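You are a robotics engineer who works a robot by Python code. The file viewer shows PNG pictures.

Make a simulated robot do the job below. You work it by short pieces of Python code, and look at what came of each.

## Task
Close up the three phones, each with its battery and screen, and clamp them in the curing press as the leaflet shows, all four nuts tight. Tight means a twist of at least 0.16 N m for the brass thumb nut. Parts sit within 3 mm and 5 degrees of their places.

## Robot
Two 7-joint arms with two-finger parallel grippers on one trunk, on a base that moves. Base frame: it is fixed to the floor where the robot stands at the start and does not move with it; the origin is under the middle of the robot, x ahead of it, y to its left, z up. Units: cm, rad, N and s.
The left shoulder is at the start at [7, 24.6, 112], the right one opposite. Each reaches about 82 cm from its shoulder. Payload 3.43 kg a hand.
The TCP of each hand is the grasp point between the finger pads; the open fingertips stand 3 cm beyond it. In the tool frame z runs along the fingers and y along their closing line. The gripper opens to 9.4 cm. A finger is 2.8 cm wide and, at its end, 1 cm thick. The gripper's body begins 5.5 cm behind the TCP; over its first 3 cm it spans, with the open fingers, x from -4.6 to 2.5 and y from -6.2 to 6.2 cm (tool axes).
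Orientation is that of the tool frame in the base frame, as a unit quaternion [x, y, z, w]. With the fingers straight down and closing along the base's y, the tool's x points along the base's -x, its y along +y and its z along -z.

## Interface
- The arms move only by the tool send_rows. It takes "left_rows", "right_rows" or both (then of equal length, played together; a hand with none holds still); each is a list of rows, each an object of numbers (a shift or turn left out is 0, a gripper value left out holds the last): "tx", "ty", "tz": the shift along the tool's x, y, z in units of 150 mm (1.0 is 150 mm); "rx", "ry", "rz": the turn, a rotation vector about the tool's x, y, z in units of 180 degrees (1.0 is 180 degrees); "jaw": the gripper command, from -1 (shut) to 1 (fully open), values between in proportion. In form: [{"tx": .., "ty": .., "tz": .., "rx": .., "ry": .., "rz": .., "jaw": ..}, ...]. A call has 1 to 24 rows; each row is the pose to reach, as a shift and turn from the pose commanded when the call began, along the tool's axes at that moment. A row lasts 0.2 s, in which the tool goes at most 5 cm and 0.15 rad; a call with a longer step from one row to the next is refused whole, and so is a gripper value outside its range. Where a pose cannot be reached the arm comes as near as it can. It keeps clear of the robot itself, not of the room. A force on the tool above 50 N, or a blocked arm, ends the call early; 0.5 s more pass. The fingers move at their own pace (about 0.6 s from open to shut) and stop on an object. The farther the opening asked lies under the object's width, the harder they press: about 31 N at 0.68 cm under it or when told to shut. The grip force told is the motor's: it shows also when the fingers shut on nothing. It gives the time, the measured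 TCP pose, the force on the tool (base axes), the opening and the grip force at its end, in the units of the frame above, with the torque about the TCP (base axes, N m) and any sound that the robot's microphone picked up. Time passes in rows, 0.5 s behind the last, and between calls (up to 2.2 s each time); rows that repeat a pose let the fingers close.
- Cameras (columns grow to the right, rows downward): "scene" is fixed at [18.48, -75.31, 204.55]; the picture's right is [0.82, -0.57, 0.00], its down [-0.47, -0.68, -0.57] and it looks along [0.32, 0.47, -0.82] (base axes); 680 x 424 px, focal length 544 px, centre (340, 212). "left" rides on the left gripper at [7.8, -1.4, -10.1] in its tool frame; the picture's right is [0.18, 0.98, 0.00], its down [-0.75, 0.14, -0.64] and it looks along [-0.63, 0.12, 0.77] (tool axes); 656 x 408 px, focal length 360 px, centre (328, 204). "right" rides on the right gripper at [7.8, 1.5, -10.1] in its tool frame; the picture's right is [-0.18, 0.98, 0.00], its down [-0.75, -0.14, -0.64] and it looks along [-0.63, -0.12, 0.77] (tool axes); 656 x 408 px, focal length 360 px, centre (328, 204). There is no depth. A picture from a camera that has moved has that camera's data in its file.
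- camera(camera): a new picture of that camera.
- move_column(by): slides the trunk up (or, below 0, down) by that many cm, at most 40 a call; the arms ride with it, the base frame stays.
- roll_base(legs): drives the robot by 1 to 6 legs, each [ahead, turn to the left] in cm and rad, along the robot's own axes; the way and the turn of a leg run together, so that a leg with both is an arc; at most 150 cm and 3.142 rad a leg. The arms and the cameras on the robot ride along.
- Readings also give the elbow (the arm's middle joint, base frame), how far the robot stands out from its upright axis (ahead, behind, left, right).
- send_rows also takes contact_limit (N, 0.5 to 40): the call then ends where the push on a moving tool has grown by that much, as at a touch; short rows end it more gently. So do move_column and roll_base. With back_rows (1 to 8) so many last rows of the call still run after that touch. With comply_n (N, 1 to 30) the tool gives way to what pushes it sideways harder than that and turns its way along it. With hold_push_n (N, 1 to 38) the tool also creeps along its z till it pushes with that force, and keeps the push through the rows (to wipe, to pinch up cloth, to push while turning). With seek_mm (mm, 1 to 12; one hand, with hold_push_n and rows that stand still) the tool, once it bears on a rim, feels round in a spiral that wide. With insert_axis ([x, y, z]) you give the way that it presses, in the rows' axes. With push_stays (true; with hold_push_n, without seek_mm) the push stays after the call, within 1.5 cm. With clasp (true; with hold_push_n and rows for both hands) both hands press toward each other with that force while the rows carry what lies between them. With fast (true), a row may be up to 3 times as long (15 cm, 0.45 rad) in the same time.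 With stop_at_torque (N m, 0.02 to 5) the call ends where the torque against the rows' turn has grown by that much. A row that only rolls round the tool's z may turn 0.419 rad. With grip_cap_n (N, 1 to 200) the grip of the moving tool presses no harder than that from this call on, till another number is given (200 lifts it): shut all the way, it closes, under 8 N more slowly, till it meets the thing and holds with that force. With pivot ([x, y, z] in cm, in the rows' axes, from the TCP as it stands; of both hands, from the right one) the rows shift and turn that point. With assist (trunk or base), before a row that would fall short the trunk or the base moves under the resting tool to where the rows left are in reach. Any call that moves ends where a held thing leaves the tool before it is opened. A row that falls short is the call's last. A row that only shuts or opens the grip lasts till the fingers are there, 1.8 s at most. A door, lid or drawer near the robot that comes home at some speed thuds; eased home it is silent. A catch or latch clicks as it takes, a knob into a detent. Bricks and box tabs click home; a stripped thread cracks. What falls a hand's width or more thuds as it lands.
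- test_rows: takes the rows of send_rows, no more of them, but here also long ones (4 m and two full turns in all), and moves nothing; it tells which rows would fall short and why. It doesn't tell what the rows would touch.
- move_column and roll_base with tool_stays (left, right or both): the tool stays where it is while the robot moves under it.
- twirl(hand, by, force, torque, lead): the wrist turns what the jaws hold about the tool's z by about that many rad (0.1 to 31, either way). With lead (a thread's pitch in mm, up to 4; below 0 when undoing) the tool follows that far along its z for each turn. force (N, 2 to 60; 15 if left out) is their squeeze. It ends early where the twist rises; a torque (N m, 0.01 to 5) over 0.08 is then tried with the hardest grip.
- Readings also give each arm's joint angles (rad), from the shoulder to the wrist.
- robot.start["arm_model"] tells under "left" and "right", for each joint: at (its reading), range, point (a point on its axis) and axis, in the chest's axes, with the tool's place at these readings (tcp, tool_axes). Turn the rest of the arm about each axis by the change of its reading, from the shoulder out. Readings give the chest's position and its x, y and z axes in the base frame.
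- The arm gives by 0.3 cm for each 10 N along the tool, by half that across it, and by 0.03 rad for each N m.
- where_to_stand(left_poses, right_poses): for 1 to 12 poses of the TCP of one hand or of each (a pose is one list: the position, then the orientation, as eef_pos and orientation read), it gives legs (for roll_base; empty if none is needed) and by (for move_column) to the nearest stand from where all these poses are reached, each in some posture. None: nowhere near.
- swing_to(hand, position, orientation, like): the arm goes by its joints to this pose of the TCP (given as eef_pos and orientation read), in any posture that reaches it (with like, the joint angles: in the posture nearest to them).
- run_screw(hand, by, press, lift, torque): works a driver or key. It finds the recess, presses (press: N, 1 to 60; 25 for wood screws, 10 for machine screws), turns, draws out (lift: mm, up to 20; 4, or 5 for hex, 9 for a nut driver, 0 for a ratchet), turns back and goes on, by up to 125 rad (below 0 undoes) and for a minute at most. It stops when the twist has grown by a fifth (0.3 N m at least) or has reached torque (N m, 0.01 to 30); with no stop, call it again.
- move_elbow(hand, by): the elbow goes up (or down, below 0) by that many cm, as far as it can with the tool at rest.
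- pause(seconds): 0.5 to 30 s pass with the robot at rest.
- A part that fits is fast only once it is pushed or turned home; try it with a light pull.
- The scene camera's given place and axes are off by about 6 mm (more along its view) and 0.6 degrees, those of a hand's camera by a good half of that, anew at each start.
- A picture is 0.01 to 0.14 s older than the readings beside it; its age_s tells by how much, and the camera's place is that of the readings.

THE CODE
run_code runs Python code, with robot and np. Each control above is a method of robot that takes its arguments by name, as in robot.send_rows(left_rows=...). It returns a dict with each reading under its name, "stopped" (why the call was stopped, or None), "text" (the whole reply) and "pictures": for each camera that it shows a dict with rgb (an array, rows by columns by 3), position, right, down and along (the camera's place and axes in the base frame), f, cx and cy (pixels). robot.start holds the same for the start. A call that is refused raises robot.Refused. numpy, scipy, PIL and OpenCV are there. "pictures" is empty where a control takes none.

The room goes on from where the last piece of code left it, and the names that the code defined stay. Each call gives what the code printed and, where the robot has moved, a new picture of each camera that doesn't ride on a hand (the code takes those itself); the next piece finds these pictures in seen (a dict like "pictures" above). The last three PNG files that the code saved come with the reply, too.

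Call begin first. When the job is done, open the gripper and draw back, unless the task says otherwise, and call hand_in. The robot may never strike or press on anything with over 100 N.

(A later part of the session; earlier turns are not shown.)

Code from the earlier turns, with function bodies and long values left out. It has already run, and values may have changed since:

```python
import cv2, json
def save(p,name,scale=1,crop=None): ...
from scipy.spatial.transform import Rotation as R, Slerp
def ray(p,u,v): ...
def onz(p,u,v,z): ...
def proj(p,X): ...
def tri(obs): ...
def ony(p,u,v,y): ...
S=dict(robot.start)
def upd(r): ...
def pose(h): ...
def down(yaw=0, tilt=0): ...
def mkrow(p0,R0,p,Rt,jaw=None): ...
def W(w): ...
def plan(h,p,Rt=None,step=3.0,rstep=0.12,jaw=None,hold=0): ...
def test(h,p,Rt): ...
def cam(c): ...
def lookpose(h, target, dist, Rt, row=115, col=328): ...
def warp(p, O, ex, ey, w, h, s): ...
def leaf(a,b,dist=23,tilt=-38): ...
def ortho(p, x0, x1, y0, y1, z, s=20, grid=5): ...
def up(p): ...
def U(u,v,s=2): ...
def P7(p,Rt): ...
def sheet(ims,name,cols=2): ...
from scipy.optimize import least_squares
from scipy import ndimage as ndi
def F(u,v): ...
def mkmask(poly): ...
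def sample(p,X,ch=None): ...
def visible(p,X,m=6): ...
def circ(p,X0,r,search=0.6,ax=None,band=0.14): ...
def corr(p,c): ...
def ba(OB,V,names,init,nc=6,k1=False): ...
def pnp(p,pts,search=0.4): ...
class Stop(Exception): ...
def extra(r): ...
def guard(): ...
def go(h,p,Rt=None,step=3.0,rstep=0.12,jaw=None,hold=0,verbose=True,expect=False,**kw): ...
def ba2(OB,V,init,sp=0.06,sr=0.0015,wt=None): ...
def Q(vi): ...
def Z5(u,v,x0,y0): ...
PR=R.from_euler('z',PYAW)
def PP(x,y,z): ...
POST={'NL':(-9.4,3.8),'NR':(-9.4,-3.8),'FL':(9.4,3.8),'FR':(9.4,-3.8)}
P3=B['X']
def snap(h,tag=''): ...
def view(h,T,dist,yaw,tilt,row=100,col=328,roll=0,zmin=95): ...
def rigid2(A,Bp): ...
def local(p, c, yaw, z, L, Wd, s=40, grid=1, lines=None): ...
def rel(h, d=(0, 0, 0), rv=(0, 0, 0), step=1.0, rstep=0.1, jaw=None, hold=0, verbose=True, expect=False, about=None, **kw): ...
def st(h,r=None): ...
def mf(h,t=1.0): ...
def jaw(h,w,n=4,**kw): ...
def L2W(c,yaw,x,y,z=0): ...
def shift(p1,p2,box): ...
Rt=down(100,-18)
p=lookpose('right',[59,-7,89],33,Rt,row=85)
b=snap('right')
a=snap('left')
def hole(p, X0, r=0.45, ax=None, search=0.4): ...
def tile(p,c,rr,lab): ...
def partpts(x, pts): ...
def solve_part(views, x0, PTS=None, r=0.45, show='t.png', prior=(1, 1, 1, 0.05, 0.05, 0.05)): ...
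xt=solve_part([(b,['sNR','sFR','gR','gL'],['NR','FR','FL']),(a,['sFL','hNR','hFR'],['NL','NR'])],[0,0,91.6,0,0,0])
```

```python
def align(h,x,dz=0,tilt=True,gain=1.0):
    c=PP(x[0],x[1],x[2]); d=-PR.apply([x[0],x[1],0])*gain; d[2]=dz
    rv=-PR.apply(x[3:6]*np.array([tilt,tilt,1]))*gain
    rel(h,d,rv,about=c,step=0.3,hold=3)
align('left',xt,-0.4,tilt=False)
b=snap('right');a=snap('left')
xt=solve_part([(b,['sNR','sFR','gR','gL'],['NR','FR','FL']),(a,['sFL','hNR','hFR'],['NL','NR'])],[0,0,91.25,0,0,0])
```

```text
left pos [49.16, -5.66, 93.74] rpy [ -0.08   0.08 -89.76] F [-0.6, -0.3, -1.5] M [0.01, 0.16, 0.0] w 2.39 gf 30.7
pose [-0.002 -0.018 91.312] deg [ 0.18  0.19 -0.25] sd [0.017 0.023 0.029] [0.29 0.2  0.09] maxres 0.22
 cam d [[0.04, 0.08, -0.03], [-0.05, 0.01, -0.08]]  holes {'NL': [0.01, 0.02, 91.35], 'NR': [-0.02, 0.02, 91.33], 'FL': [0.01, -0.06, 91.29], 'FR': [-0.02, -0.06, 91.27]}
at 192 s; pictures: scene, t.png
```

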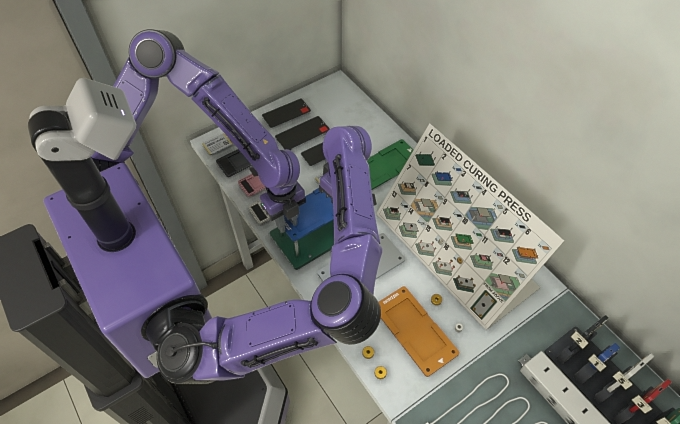

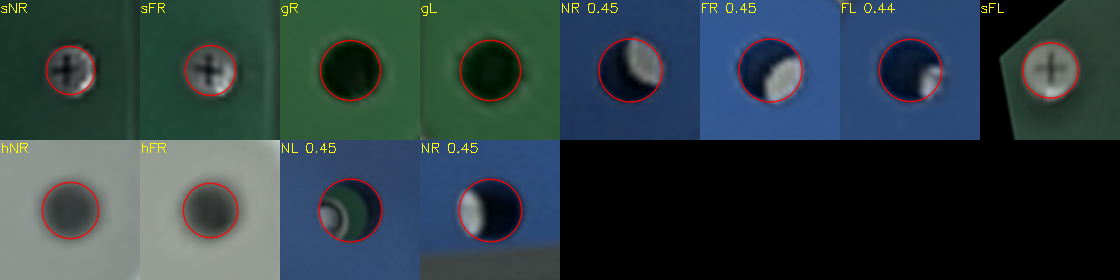

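```python
r=rel('left',(0,0,-1.6),step=0.1,contact_limit=2,expect=True)
print(mf('left'),S['left_moment'])
b=snap('right');a=snap('left'); save(up(b),'b.png',2)
```

```text
left pos [49.13, -5.76, 92.37] rpy [ -0.08   0.08 -89.76] F [-0.5, 0.7, -2.1] M [-0.02, 0.12, 0.0] w 2.39 gf 31.5
[ 0.03 -0.25 -1.26] [-0.02, 0.14, -0.01]
at 196 s; pictures: scene, b.png
```

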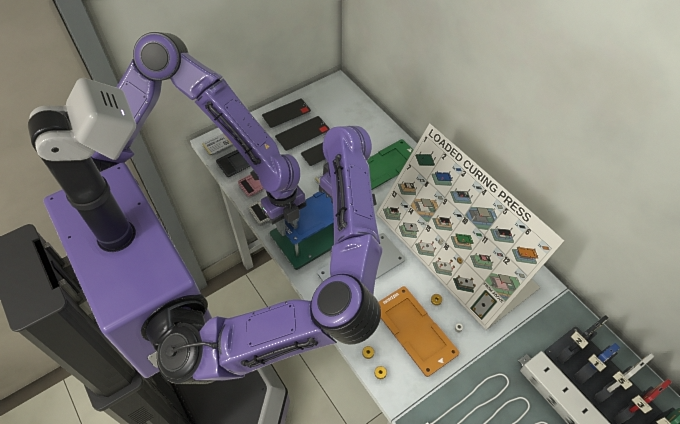

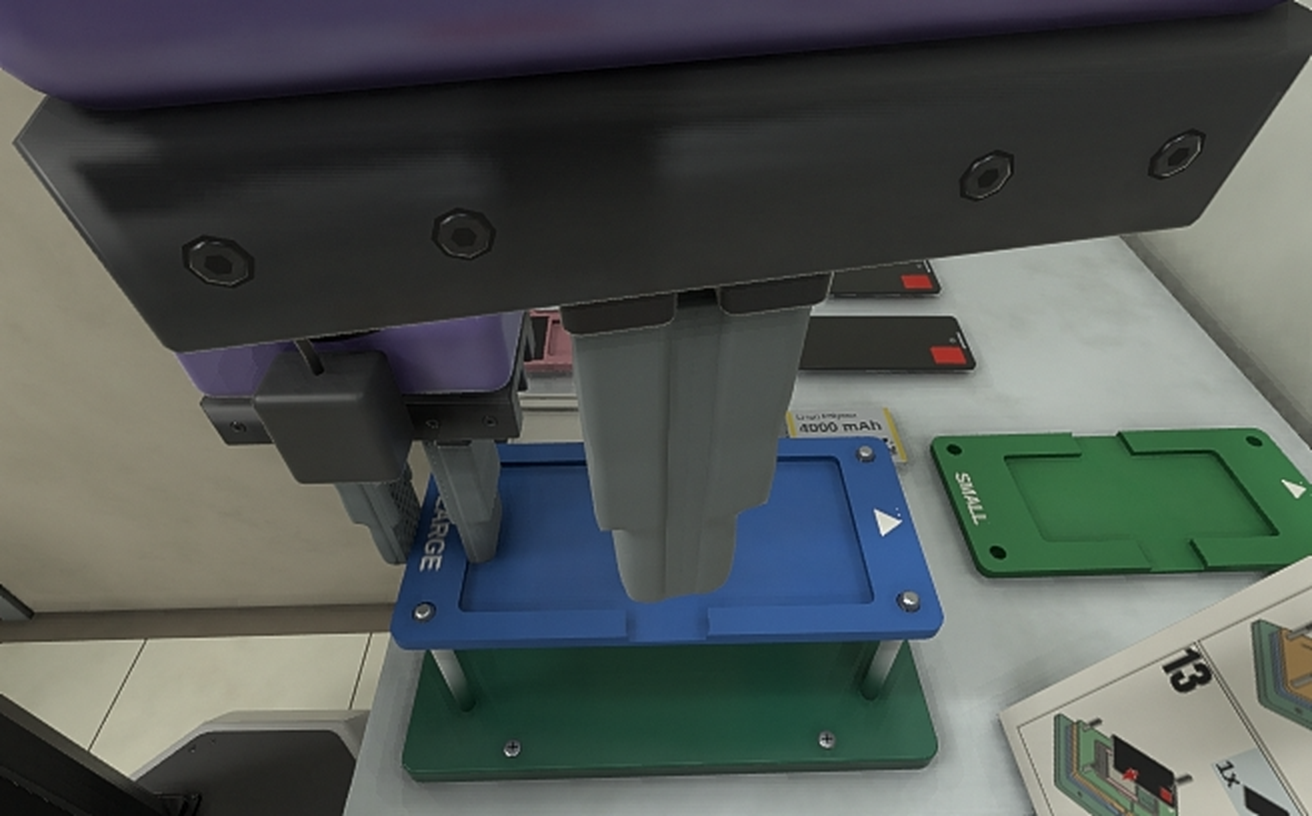

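```python
for i in range(3):
    r=rel('left',(0,0,-2.2),step=0.2,contact_limit=4,expect=True); print(mf('left',0.5),S['left_moment'])
    if r['stopped']: break
b=snap('right'); save(up(b),'b.png',2)
```

```text
left pos [49.1, -5.51, 90.09] rpy [ -0.08   0.08 -89.76] F [-1.1, 0.3, -1.1] M [0.01, 0.15, -0.02] w 2.39 gf 30.8
[ 0.13  0.18 -1.23] [0.02, 0.12, 0.0]
left pos [49.29, -5.72, 87.76] rpy [ -0.08   0.08 -89.76] F [-0.8, 0.4, -0.9] M [0.0, 0.16, 0.01] w 2.39 gf 31.1
[-0.42  0.32 -1.85] [-0.01, 0.15, 0.0]
left pos [49.13, -5.64, 85.69] rpy [ -0.08   0.08 -89.76] F [-0.2, 0.3, -1.3] M [-0.01, 0.13, -0.01] w 2.39 gf 31.3
[ 0.23 -0.14 -1.35] [-0.03, 0.13, 0.01]
at 205 s; pictures: scene, b.png
```

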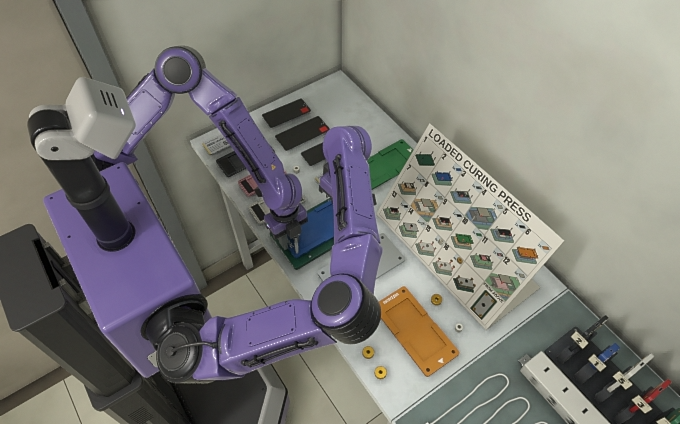

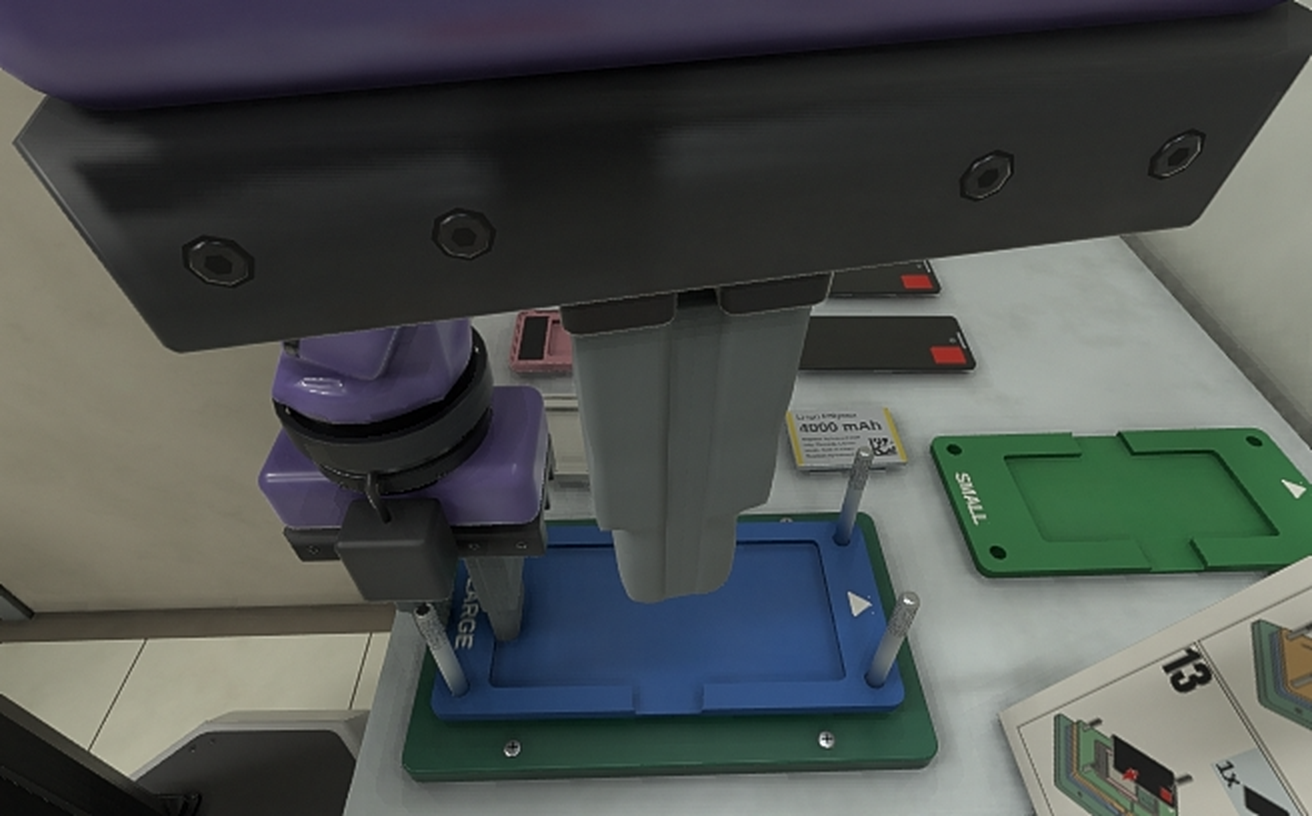

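```python
r=rel('left',(0,0,-0.9),step=0.06,contact_limit=3,expect=True); print(mf('left',0.5),S['left_moment'])
jaw('left',3.6)
rel('left',(0,0,12),step=2)
b=snap('right'); save(up(b),'b.png',2)
go('left',[55,14,102],down(0),jaw=1,verbose=False); print(S['left_elbow'])
```

```text
['stopped in row 15 (left hand): the force on the tool changed by as much as was asked; the commanded pose now l']
left pos [49.05, -5.67, 85.1] rpy [  0.24  -0.24 -89.68] F [0.9, 0.0, -0.9] M [-0.01, 0.08, 0.0] w 2.39 gf 31.2
[-0.54  0.23 -0.73] [-0.02, -0.15, 0.0]
left pos [49.03, -5.67, 85.07] rpy [ -0.08   0.24 -89.51] F [-0.3, -0.8, 0.0] M [-0.01, 0.01, -0.01] w 3.58 gf 0.1
left pos [49.15, -5.68, 96.92] rpy [ -0.08   0.24 -89.51] F [-0.5, -0.8, -0.1] M [0.01, -0.01, -0.01] w 3.58 gf 0.1
[27.92, 26.76, 136.85]
at 217 s; pictures: scene, b.png
```

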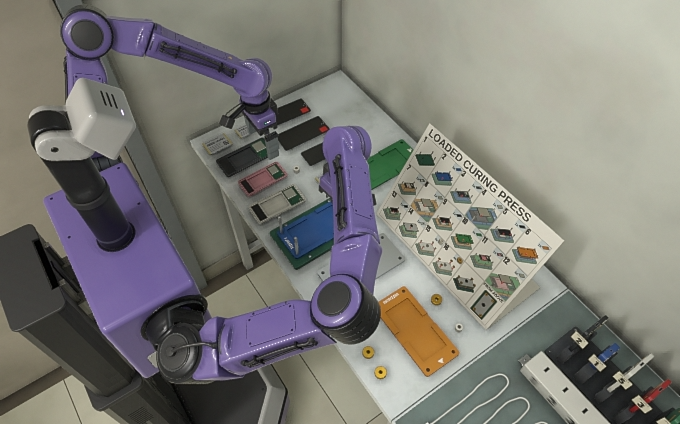

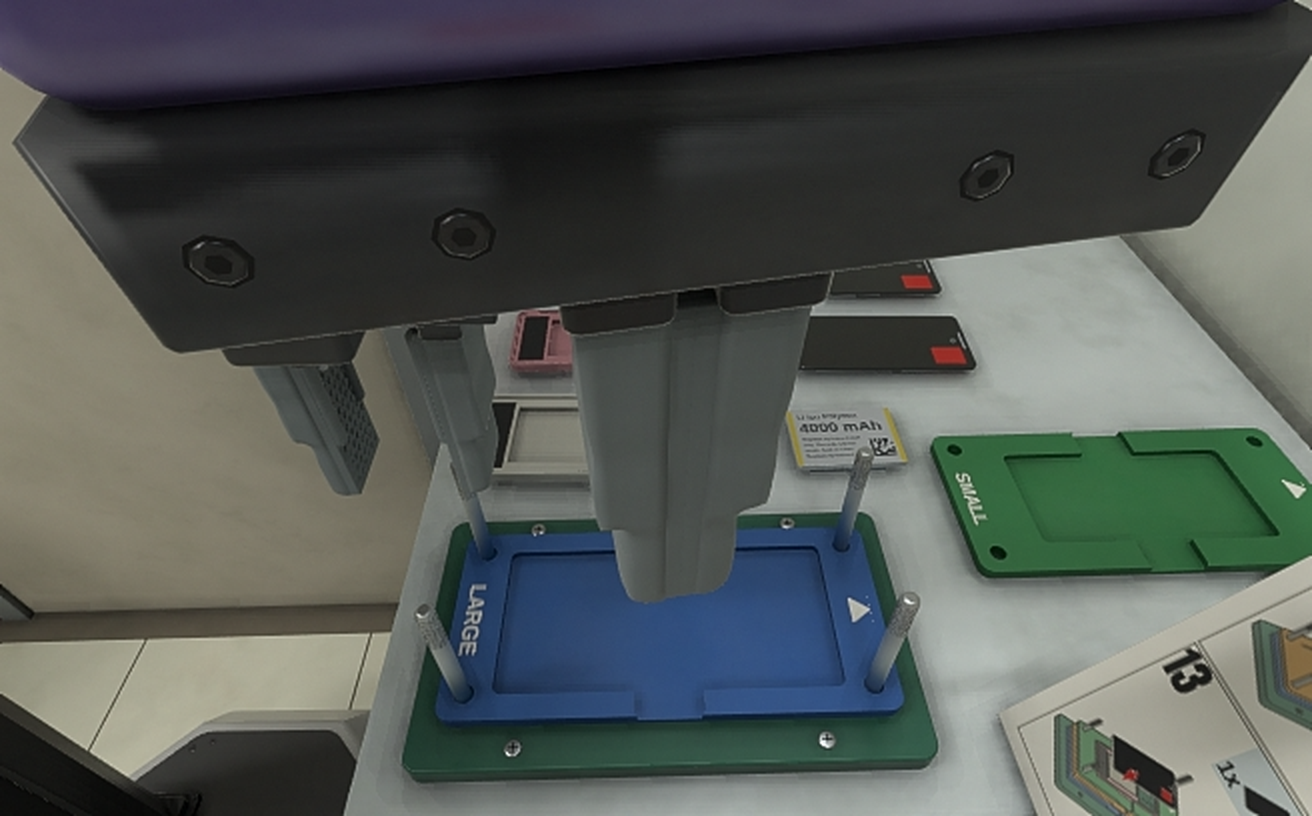

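```python
OBSPOSE=pose('right'); blue_b=b
go('right',[56,-26,106],down(100,-6),verbose=False)
v1=view('left',[56,28,81],25,0,10,row=100,zmin=90); st('left'); print(S['left_elbow'])
v2=view('left',[56,34,81],27,50,0,row=100,zmin=90); st('left'); print(S['left_elbow'])
v3=view('left',[56,28,81],25,90,5,row=100,zmin=90); st('left'); print(S['left_elbow'])
save(up(v1),'a.png',2);save(up(v2),'b.png',2);save(up(v3),'c.png',2)
```

```text
elbow guard 31.23 -> [31.55, 28.43, 134.01]
left pos [56.02, 27.58, 93.92] rpy [ 0.1  10.1  -0.22] F [0.0, -0.1, 0.9] M [-0.01, -0.01, -0.01] w 9.37 gf 0.1
[32.6, 29.46, 132.69]
left pos [54.62, 31.42, 95.59] rpy [ 0.11 -0.3  50.05] F [0.4, 0.4, 0.0] M [-0.03, 0.0, -0.04] w 9.37 gf 0.0
[29.5, 25.92, 136.44]
left pos [56.51, 26.93, 93.81] rpy [-0.24  5.27 90.07] F [-0.9, 1.2, -0.2] M [0.03, 0.0, 0.02] w 9.37 gf 0.1
[32.07, 22.25, 135.16]
at 230 s; pictures: scene, a.png, b.png, c.png
```

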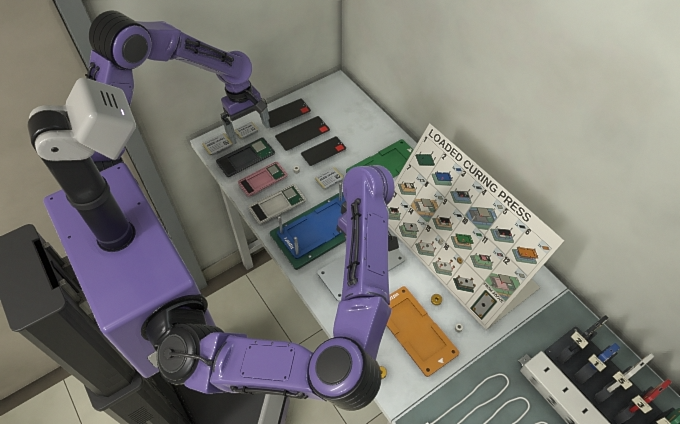

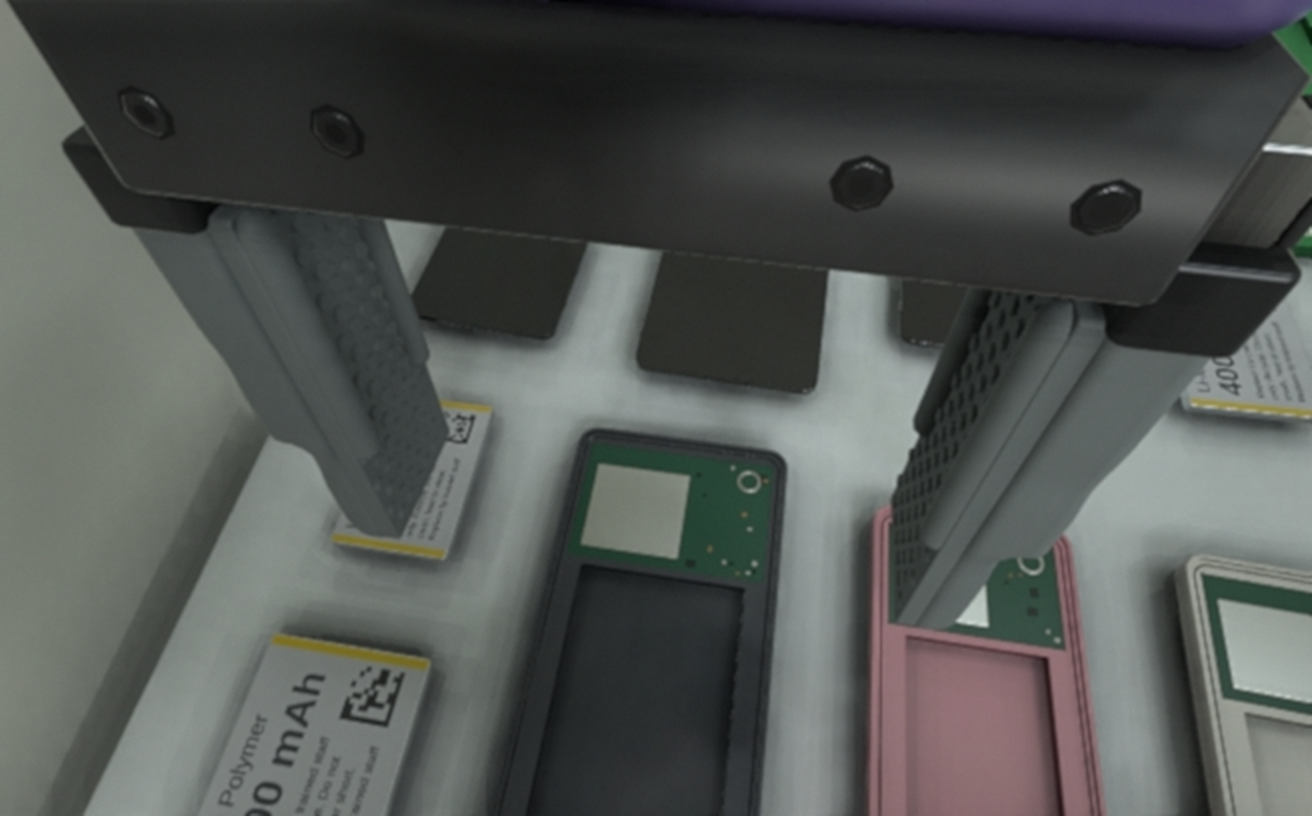

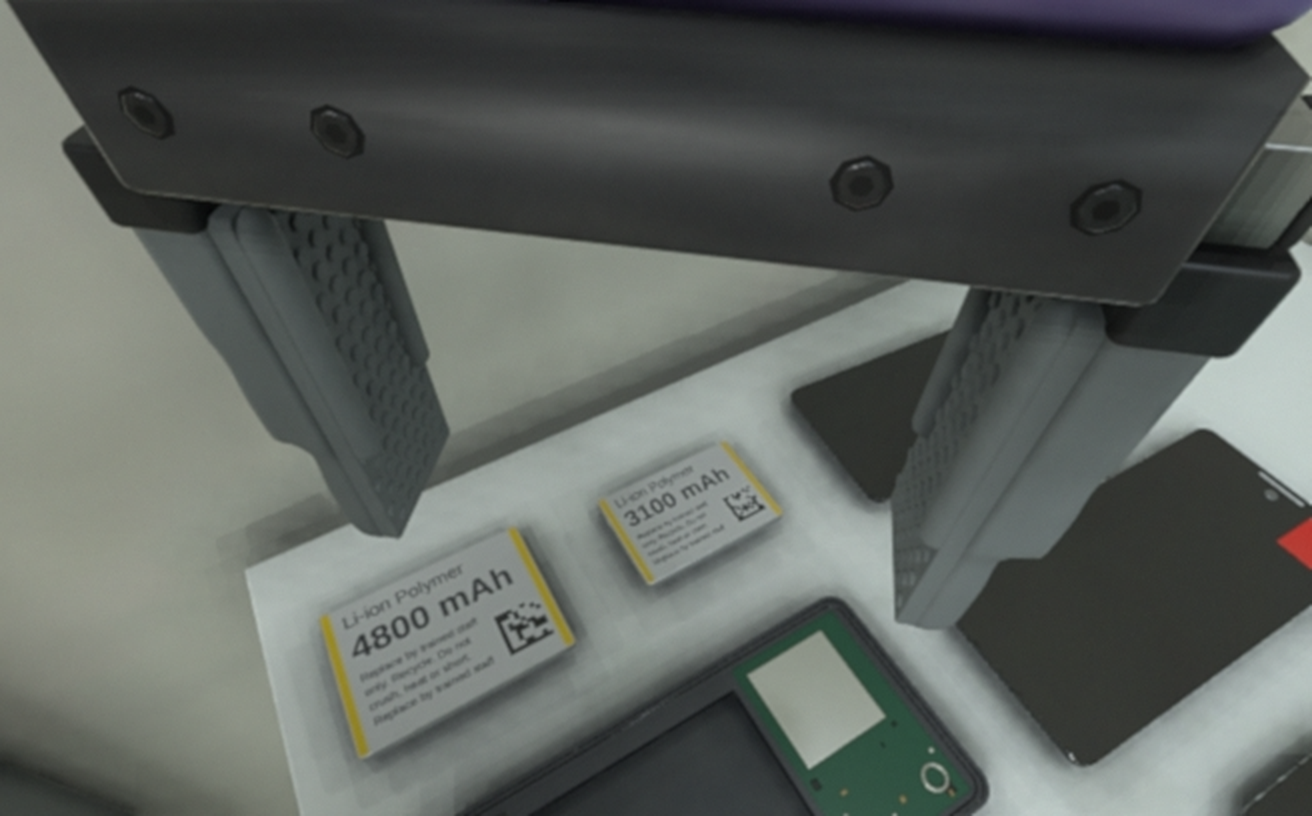

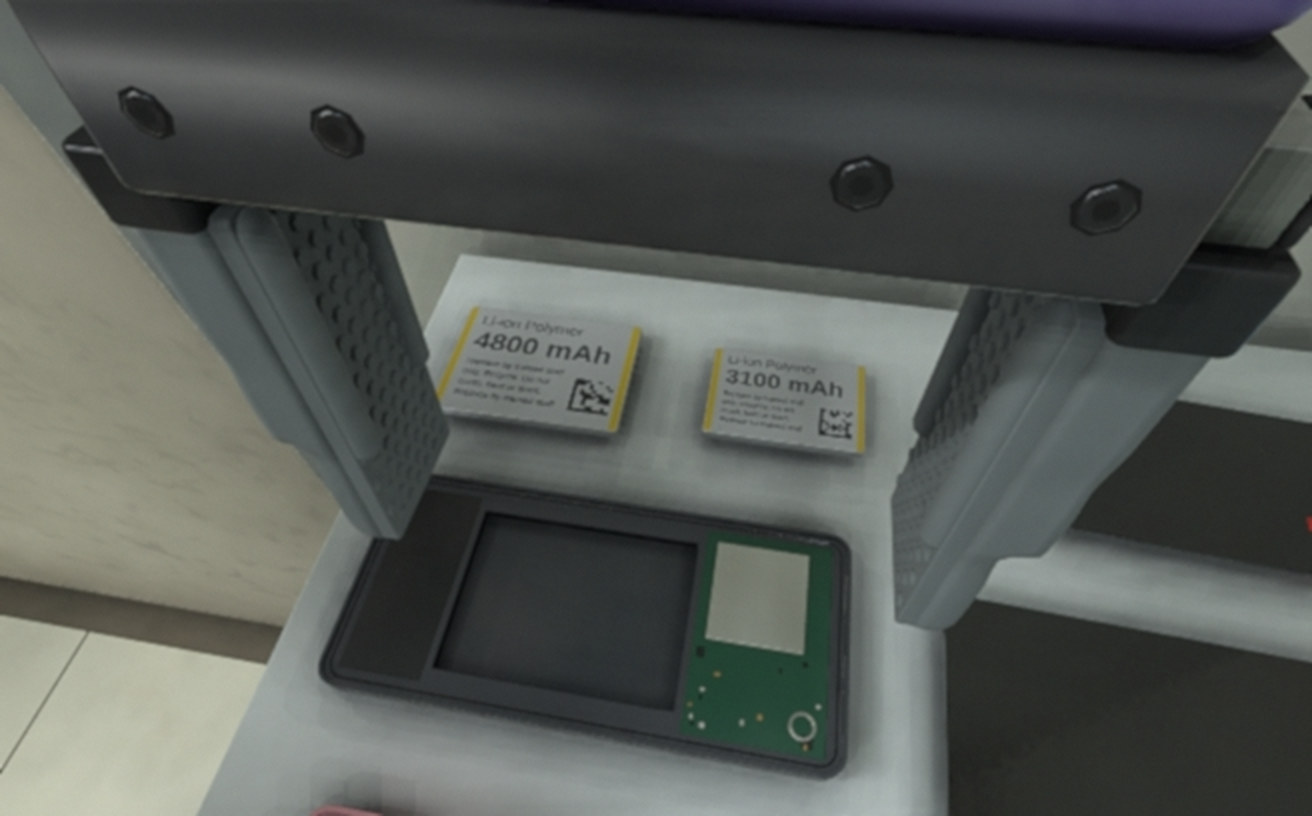

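```python
def T3(name,*ob):
    X,e=tri([(p,*U(*uv)) for p,uv in ob]); print(name,X,e); return X
T3('shield FL',(v1,(597,464)),(v2,(822,631)),(v3,(810,553)))
T3('shield NL',(v1,(581,545)),(v2,(747,672)),(v3,(718,542)))
T3('ring',(v1,(748,482)),(v2,(935,777)),(v3,(801,727)))
T3('bay FL',(v1,(582,565)),(v2,(732,690)),(v3,(698,545)))
T3('bay FR',(v1,(745,587)),(v3,(673,710)))
T3('bat48 FL',(v1,(276,634)),(v2,(516,528)),(v3,(643,328)))
T3('bat48 FR',(v1,(431,659)),(v2,(574,643)),(v3,(617,432)))
T3('bat48 NL',(v2,(322,617)),(v3,(472,307)))
T3('bat31 NR',(v1,(443,557)),(v2,(649,584)),(v3,(702,431)))
T3('bat31 NL',(v1,(334,544)),(v2,(599,503)),(v3,(715,349)))
T3('bat31 FR',(v1,(492,405)),(v2,(781,513)),(v3,(864,452)))
T3('table corner',(v2,(246,569)),(v3,(462,254)))
print(onz(v2,*U(900,285),80.1),onz(v1,*U(85,812),80.1))
save(local(v3,(55.2,27.6),0,80.85,20,11,60),'a.png')
```

```text
shield FL [60.87  30.769 81.741] [[0.8, 0.2], [-0.7, 1.3], [1.5, -1.5]]
shield NL [57.849 30.756 81.673] [[1.8, 0.1], [-1.6, -0.9], [0.7, -0.3]]
ring [60.998 25.415 81.607] [[1.0, -0.5], [-1.5, 0.2], [0.7, -0.4]]
bay FL [57.186 30.584 81.523] [[1.7, -0.5], [-2.0, -0.1], [0.8, -0.4]]
bay FR [57.256 25.121 81.974] [[0.6, 0.6], [0.7, -0.7]]
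bat48 FL [53.459 39.91  81.365] [[1.3, -0.3], [-1.1, 0.8], [1.0, -0.9]]
bat48 FR [53.471 34.672 81.353] [[1.8, -1.2], [-2.2, 0.7], [0.9, -0.6]]
bat48 NL [46.092 39.823 81.54 ] [[0.0, -0.2], [-0.1, 0.1]]
bat31 NR [56.69  35.227 81.512] [[0.9, -1.1], [-1.5, 0.3], [0.3, -0.0]]
bat31 NL [56.616 39.12  81.605] [[1.5, 0.4], [-0.9, -0.1], [0.8, -0.7]]
bat31 FR [62.642 35.266 81.547] [[1.4, -1.3], [-2.2, 0.8], [0.9, -0.5]]
table corner [43.745 44.207 80.141] [[-0.1, 0.5], [0.3, -0.3]]
[77.211 44.334 80.1  ] [47.689 44.134 80.1  ]
at 230 s; pictures: a.png
```

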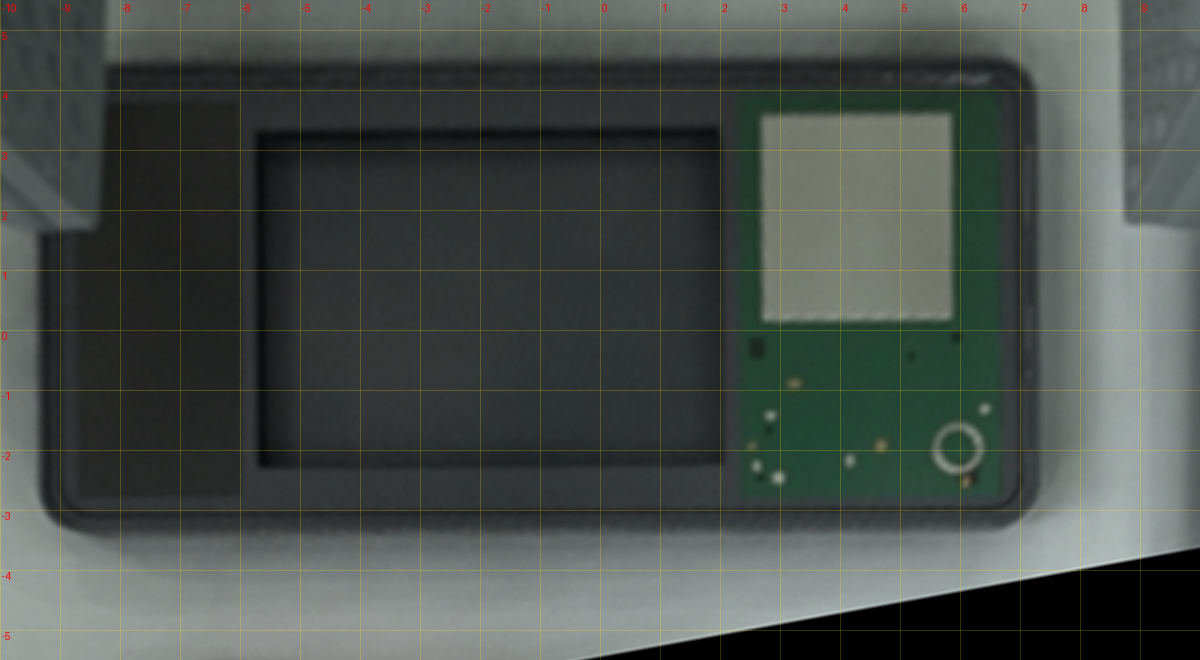

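```python
go('left',[54,24,97],down(30,-10),verbose=False)
Rt=down(30,-40); p=lookpose('left',[52,30,81],26,Rt,row=110); print(p)
go('left',p,Rt,hold=2,step=2); print(S['left_elbow'])
v4=snap('left'); save(up(v4),'a.png',2)
```

```text
[42.827 23.903 89.287]
['left hand out of reach, approached as far as the arm can: row 4 (row 4: joint 4 at its end (1 is at the shoulder); short by 1.2 cm and 0.035 rad)']
left pos [48.43, 23.86, 93.23] rpy [ -0.03 -24.47  29.64] F [0.3, -0.1, 0.1] M [0.01, 0.04, -0.02] w 9.37 gf 0.1
time_s: 234.3
left_eef_pos: [48.43, 23.86, 93.23]
left_orientation: [-0.25, 0.945, 0.054, 0.205]
left_wrist_force: [0.3, -0.1, 0.1]
left_moment: [0.01, 0.04, -0.02]
left_gripper_width: 9.37
left_gripper_force: 0.1
left_joint angles: [2.922, -0.134, -0.15, 2.512, -0.347, -0.047, 0.805]
left_elbow: [25.52, 13.34, 139.17]
left hand out of reach, approached as far as the arm can: row 4 (row 4: joint 4 at its end (1 is at the shoulder); short by 1.2 cm and 0.035 rad)
right_eef_pos: [55.93, -25.98, 106.07]
right_orientation: [0.765, -0.642, -0.038, -0.033]
right_wrist_force: [-0.1, 0.4, -0.1]
right_moment: [-0.02, -0.02, 0.02]
right_gripper_width: 0.0
right_gripper_force: 22.7
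right_joint angles: [2.154, 0.88, 1.257, 1.859, -0.513, -1.871, -0.227]
right_elbow: [33.85, -53.09, 122.14]
left joints allow a turn about the tool's z of: [4.887, -3.665]
trunk travel left (down, up): [-69.9, 14.1]
robot x, y, heading: [9.51, -7.65, -0.009]
stands out: [52.5, 27.2, 38.0, 52.5]
chest position: [9.44, -7.64, 111.83]
chest axes: [[1.0, -0.0047, -0.0002], [0.0047, 1.0, -0.0004], [0.0002, 0.0004, 1.0]]
stops so far: 3, the hardest at 57 N
Traceback (most recent call last):
  File "code40", line 4, in <module>
    go('left',p,Rt,hold=2,step=2); print(S['left_elbow'])
    ~~^^^^^^^^^^^^^^^^^^^^^^^^^^^
  File "code21", line 31, in go
    print(r['text']); raise Stop('short %.2f'%e)
                      ^^^^^^^^^^^^^^^^^^^^^^^^^^
Stop: short 6.85
at 234 s; pictures: scene
```

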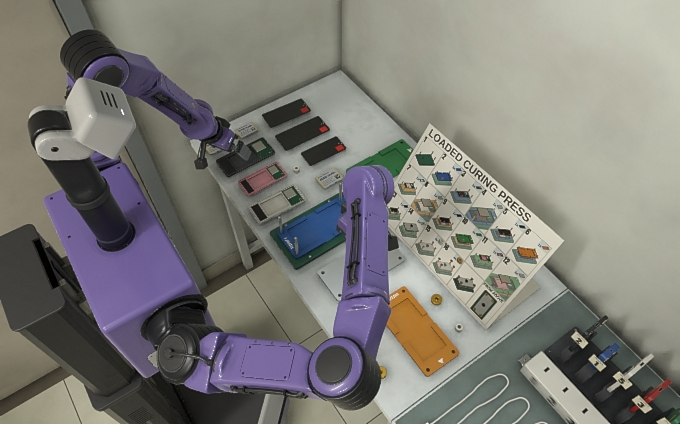

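```python
go('left',[56,24,93],down(10,-30),verbose=False)
go('left',[60,25,87.5],down(10,-45),hold=2,step=2); print(S['left_elbow'])
v4=snap('left'); save(up(v4),'a.png',2)
```

```text
left pos [60.31, 24.9, 87.67] rpy [  0.17 -45.37  10.  ] F [0.5, 0.2, -0.5] M [0.0, 0.0, 0.02] w 9.37 gf 0.0
[37.63, 12.2, 131.21]
at 237 s; pictures: scene, a.png
```

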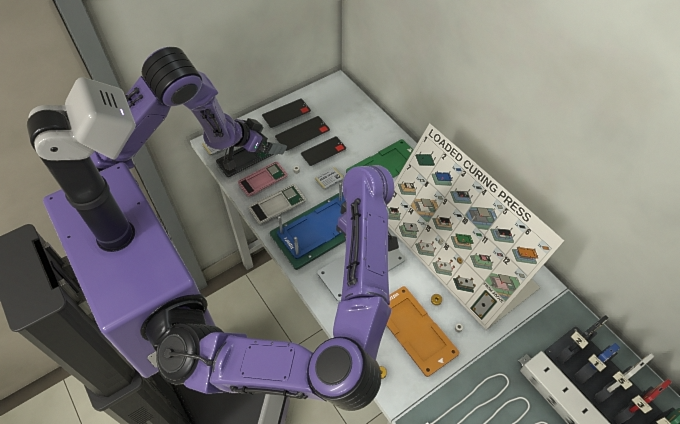

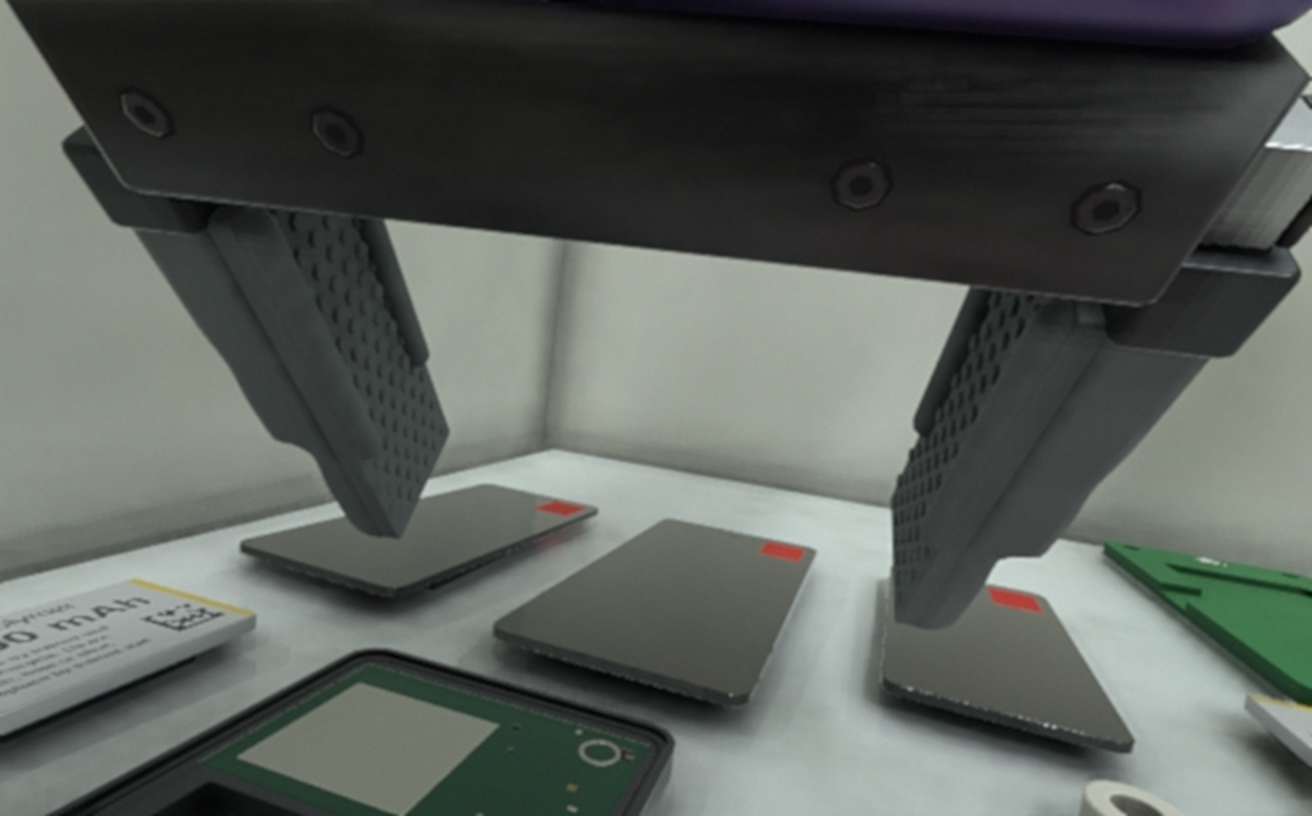

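```python
go('left',[56,25,95],down(10,-10),verbose=False)
w1=view('left',[54.2,28,81.6],23,0,14,row=100,zmin=90)
w2=view('left',[54.2,28,81.6],23,90,15,row=80,zmin=90)
def prof(p,c,yaw,z,axis,pos,span,rng=0.6,n=40):
    # colour profile across an edge; axis 'x': edge at x=pos spanning y in span
    t=np.linspace(span[0],span[1],n); s=np.arange(pos-rng,pos+rng+1e-6,0.01)
    Ls=np.zeros((n,len(s),3))
    if axis=='x': Ls[...,0]=s[None];Ls[...,1]=t[:,None]
    else: Ls[...,1]=s[None];Ls[...,0]=t[:,None]
    X=np.array([c[0],c[1],z])+Ls@R.from_euler('z',yaw,degrees=True).as_matrix().T
    v,_=sample(p,X); return s,v
def peaks(p,c,yaw,z,axis,pos,span,rng=0.6,thr=0.2):
    s,v=prof(p,c,yaw,z,axis,pos,span,rng); m=v.mean(0)
    g=np.gradient(ndi.gaussian_filter1d(m,1.5,axis=0),axis=0); a=np.linalg.norm(g,axis=1); sg=np.sign(g.sum(1))
    return [(round(float(s[i]),2),round(float(a[i]*sg[i]),1)) for i in range(2,len(s)-2) if a[i]>=a[i-1] and a[i]>a[i+1] and a[i]>max(thr,0.06*a.max())]
c0=(54.2,27.85)
ims=[local(p,c0,0,81.62,19,10,55,grid=0) for p in (w1,w2)]
sheet(ims,'a.png',1)
for p in (w1,w2,v3):
    print(p['position'])
    for ax,pos,span in [('y',3.6,(-1,3)),('y',-3.6,(-1,3)),('y',2.7,(-1,2)),('y',-2.7,(-1,2)),('x',7.8,(-2,2)),('x',-7.8,(-2,0)),('x',3,(-2,2)),('x',-4.5,(-2,2))]:
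        print(' ',ax,pos,peaks(p,c0,0,81.62,ax,pos,span))
```

```text
[ 50.817  26.18  103.606]
  y 3.6 [(3.29, -1.3), (3.39, 0.8), (3.48, -0.2), (3.68, 1.9), (4.02, 1.8)]
  y -3.6 [(-4.17, -0.8), (-3.88, -9.0), (-3.63, -2.2), (-3.52, 2.6)]
  y 2.7 [(2.13, -0.4), (2.26, -0.6), (2.48, -0.8), (2.61, 3.1), (2.96, -0.2), (3.13, 0.2), (3.27, -1.0)]
  y -2.7 [(-3.03, 0.2), (-2.81, -3.2), (-2.65, 0.7), (-2.51, 0.8), (-2.14, 0.2)]
  x 7.8 [(7.27, 0.3), (7.61, 0.9), (7.83, -1.2), (7.94, 0.5), (8.04, -1.0), (8.26, 5.4)]
  x -7.8 []
  x 3 [(2.76, -0.6), (3.01, -1.4), (3.15, 3.9), (3.39, -1.0)]
  x -4.5 [(-4.6, 2.6), (-4.37, -3.6), (-4.1, 1.1), (-3.97, 1.0)]
[ 55.791  26.101 103.872]
  y 3.6 [(3.27, -0.2), (3.54, -2.0), (3.64, 1.3), (3.73, -0.4), (3.94, 2.6), (4.17, 1.5)]
  y -3.6 [(-3.61, -2.8), (-3.43, 0.3), (-3.35, -2.5), (-3.26, 3.8)]
  y 2.7 [(2.33, -0.5), (2.45, -0.5), (2.53, -0.5), (2.74, -1.6), (2.86, 3.4), (3.24, -0.2)]
  y -2.7 [(-3.26, 4.9), (-2.59, -4.4), (-2.47, 0.9), (-2.32, 1.1), (-2.16, 0.4)]
  x 7.8 [(7.27, -0.4), (7.43, -1.0), (7.49, 1.2), (7.72, -2.9), (7.81, 3.0), (7.91, -0.9), (8.1, 5.2), (8.38, 0.9)]
  x -7.8 [(-8.37, -0.9), (-8.2, -0.5), (-7.95, -7.3), (-7.74, 2.0), (-7.64, -1.0), (-7.55, 2.0), (-7.32, -1.5)]
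  x 3 [(2.67, -0.5), (2.85, -0.3), (2.91, -0.3), (3.05, 2.1), (3.26, -0.9), (3.32, 0.9), (3.45, -0.3), (3.5, -0.3), (3.58, 2.2)]
  x -4.5 [(-4.69, 2.3), (-4.46, -5.2), (-4.32, 1.9), (-4.09, 0.9), (-3.97, 0.9)]
[ 57.911  20.388 104.249]
  y 3.6 [(3.47, -1.1), (3.57, 0.4), (3.67, -0.9), (3.89, 3.8), (4.17, 0.8)]
  y -3.6 [(-4.14, -1.1), (-4.02, -1.5), (-3.76, -4.1), (-3.45, -2.3), (-3.35, 2.8)]
  y 2.7 [(2.2, -0.7), (2.28, -0.7), (2.6, -2.1), (2.77, 3.7)]
  y -2.7 [(-3.28, 0.3), (-2.69, -2.8), (-2.56, 0.5), (-2.39, 0.7), (-2.27, 0.4)]
  x 7.8 [(7.23, 0.5), (7.56, 1.2), (7.78, -2.2), (7.88, 2.4), (8.0, -0.5), (8.16, 5.6)]
  x -7.8 [(-8.22, -0.7), (-7.98, -6.9), (-7.77, 1.7), (-7.67, -0.7), (-7.57, 1.7), (-7.35, -1.2)]
  x 3 [(2.71, -0.6), (2.92, -0.3), (3.08, 2.4), (3.32, -1.0), (3.58, 0.4)]
  x -4.5 [(-4.7, 2.0), (-4.46, -4.3), (-4.3, 2.0), (-3.93, 0.8)]
at 247 s; pictures: scene, a.png
```

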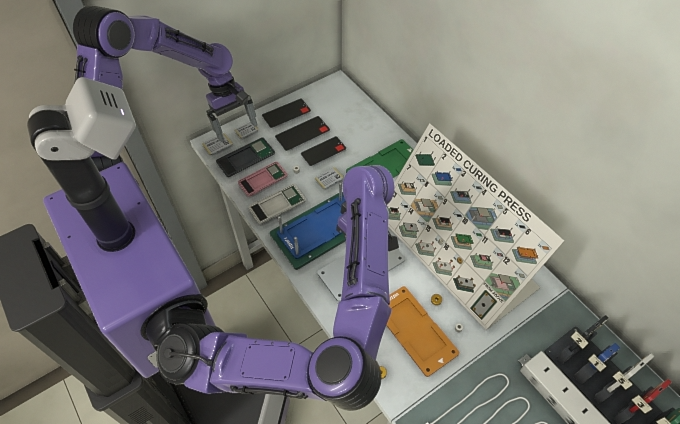

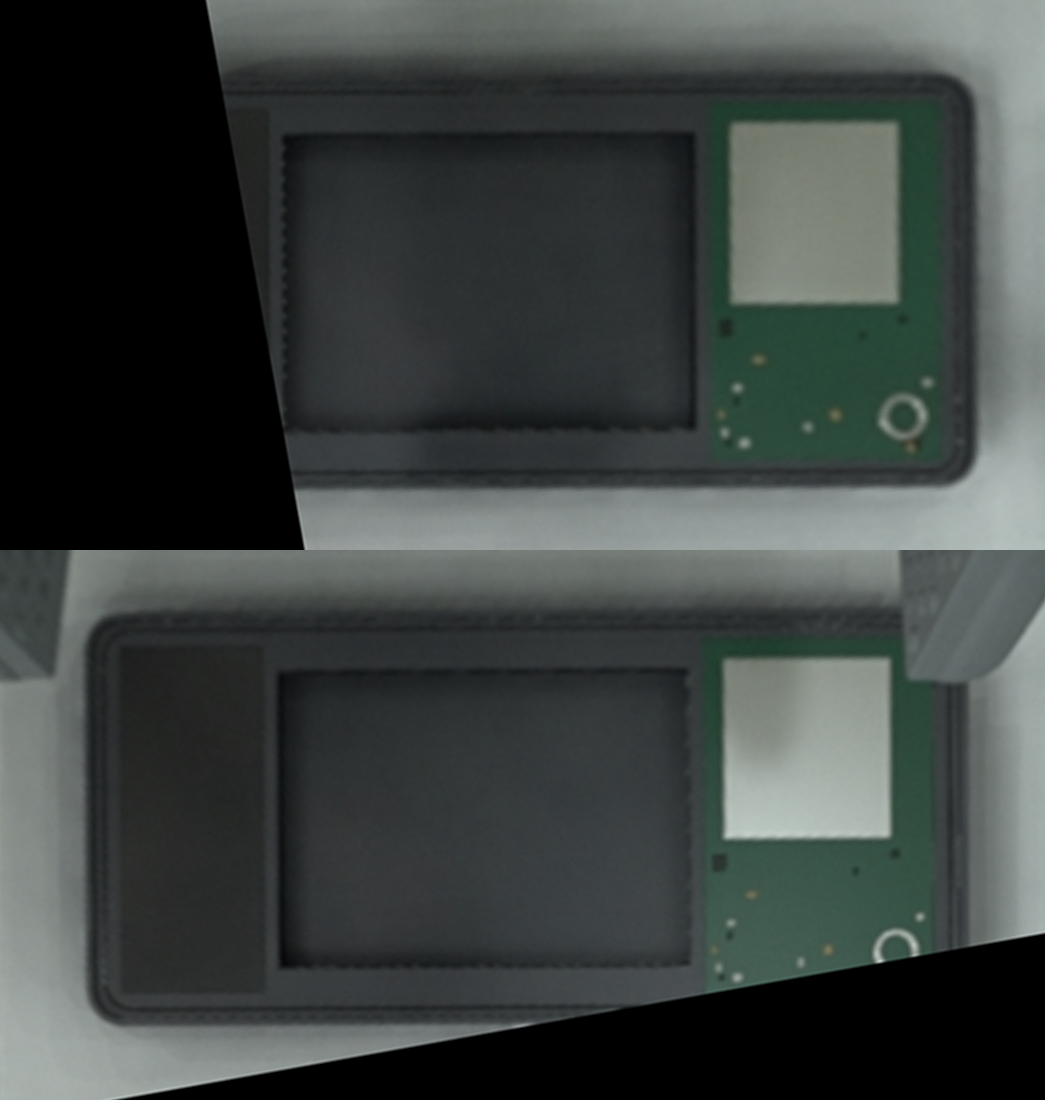

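```python
cw2=(54.2+0.089,27.85+0.14)
for ax,pos,span in [('y',2.7,(-4,-2)),('y',2.7,(0,2.5)),('y',-2.7,(-4,-2)),('y',-2.7,(0,2.5)),('x',3.6,(0,2.5)),('x',6.6,(0,2)),('y',-0.3,(4,6)),('y',2.9,(4,6)),('x',3.3,(-2,-1)),('x',-4.8,(-2,2)),('x',-7.4,(-2,2))]:
    print(' ',ax,pos,peaks(w2,cw2,0,81.62,ax,pos,span,0.4,1))
go('left',[54.32,27.86,90],down(0.3),jaw=W(8.6),hold=1,step=2)
go('left',[54.32,27.86,86],down(0.3),hold=3,step=1.5)
a=snap('left'); save(up(a),'a.png',2)
```

```text
y 2.7 [(2.7, 3.2)]
  y 2.7 [(2.61, -1.7), (2.73, 3.6)]
  y -2.7 [(-2.74, -4.1), (-2.46, 1.4)]
  y -2.7 [(-2.73, -4.5), (-2.46, 1.1)]
  x 3.6 [(3.57, 13.1)]
  x 6.6 [(6.59, -13.9)]
  y -0.3 [(-0.37, 18.1)]
  y 2.9 [(2.9, -10.3)]
  x 3.3 [(2.98, 2.6), (3.24, 1.3), (3.63, 1.2)]
  x -4.8 [(-4.78, 2.2), (-4.55, -5.1), (-4.42, 1.6)]
  x -7.4 [(-7.74, -1.0), (-7.64, 2.0), (-7.42, -1.5)]
left pos [54.15, 27.83, 90.05] rpy [ 0.23 -0.    0.46] F [-0.6, 0.2, 0.2] M [-0.03, 0.0, -0.01] w 8.57 gf 0.0
left pos [54.34, 28.05, 86.08] rpy [-0.11 -0.23  0.  ] F [-0.9, -1.2, 0.4] M [-0.02, -0.01, 0.02] w 8.57 gf 0.1
at 254 s; pictures: scene, a.png
```

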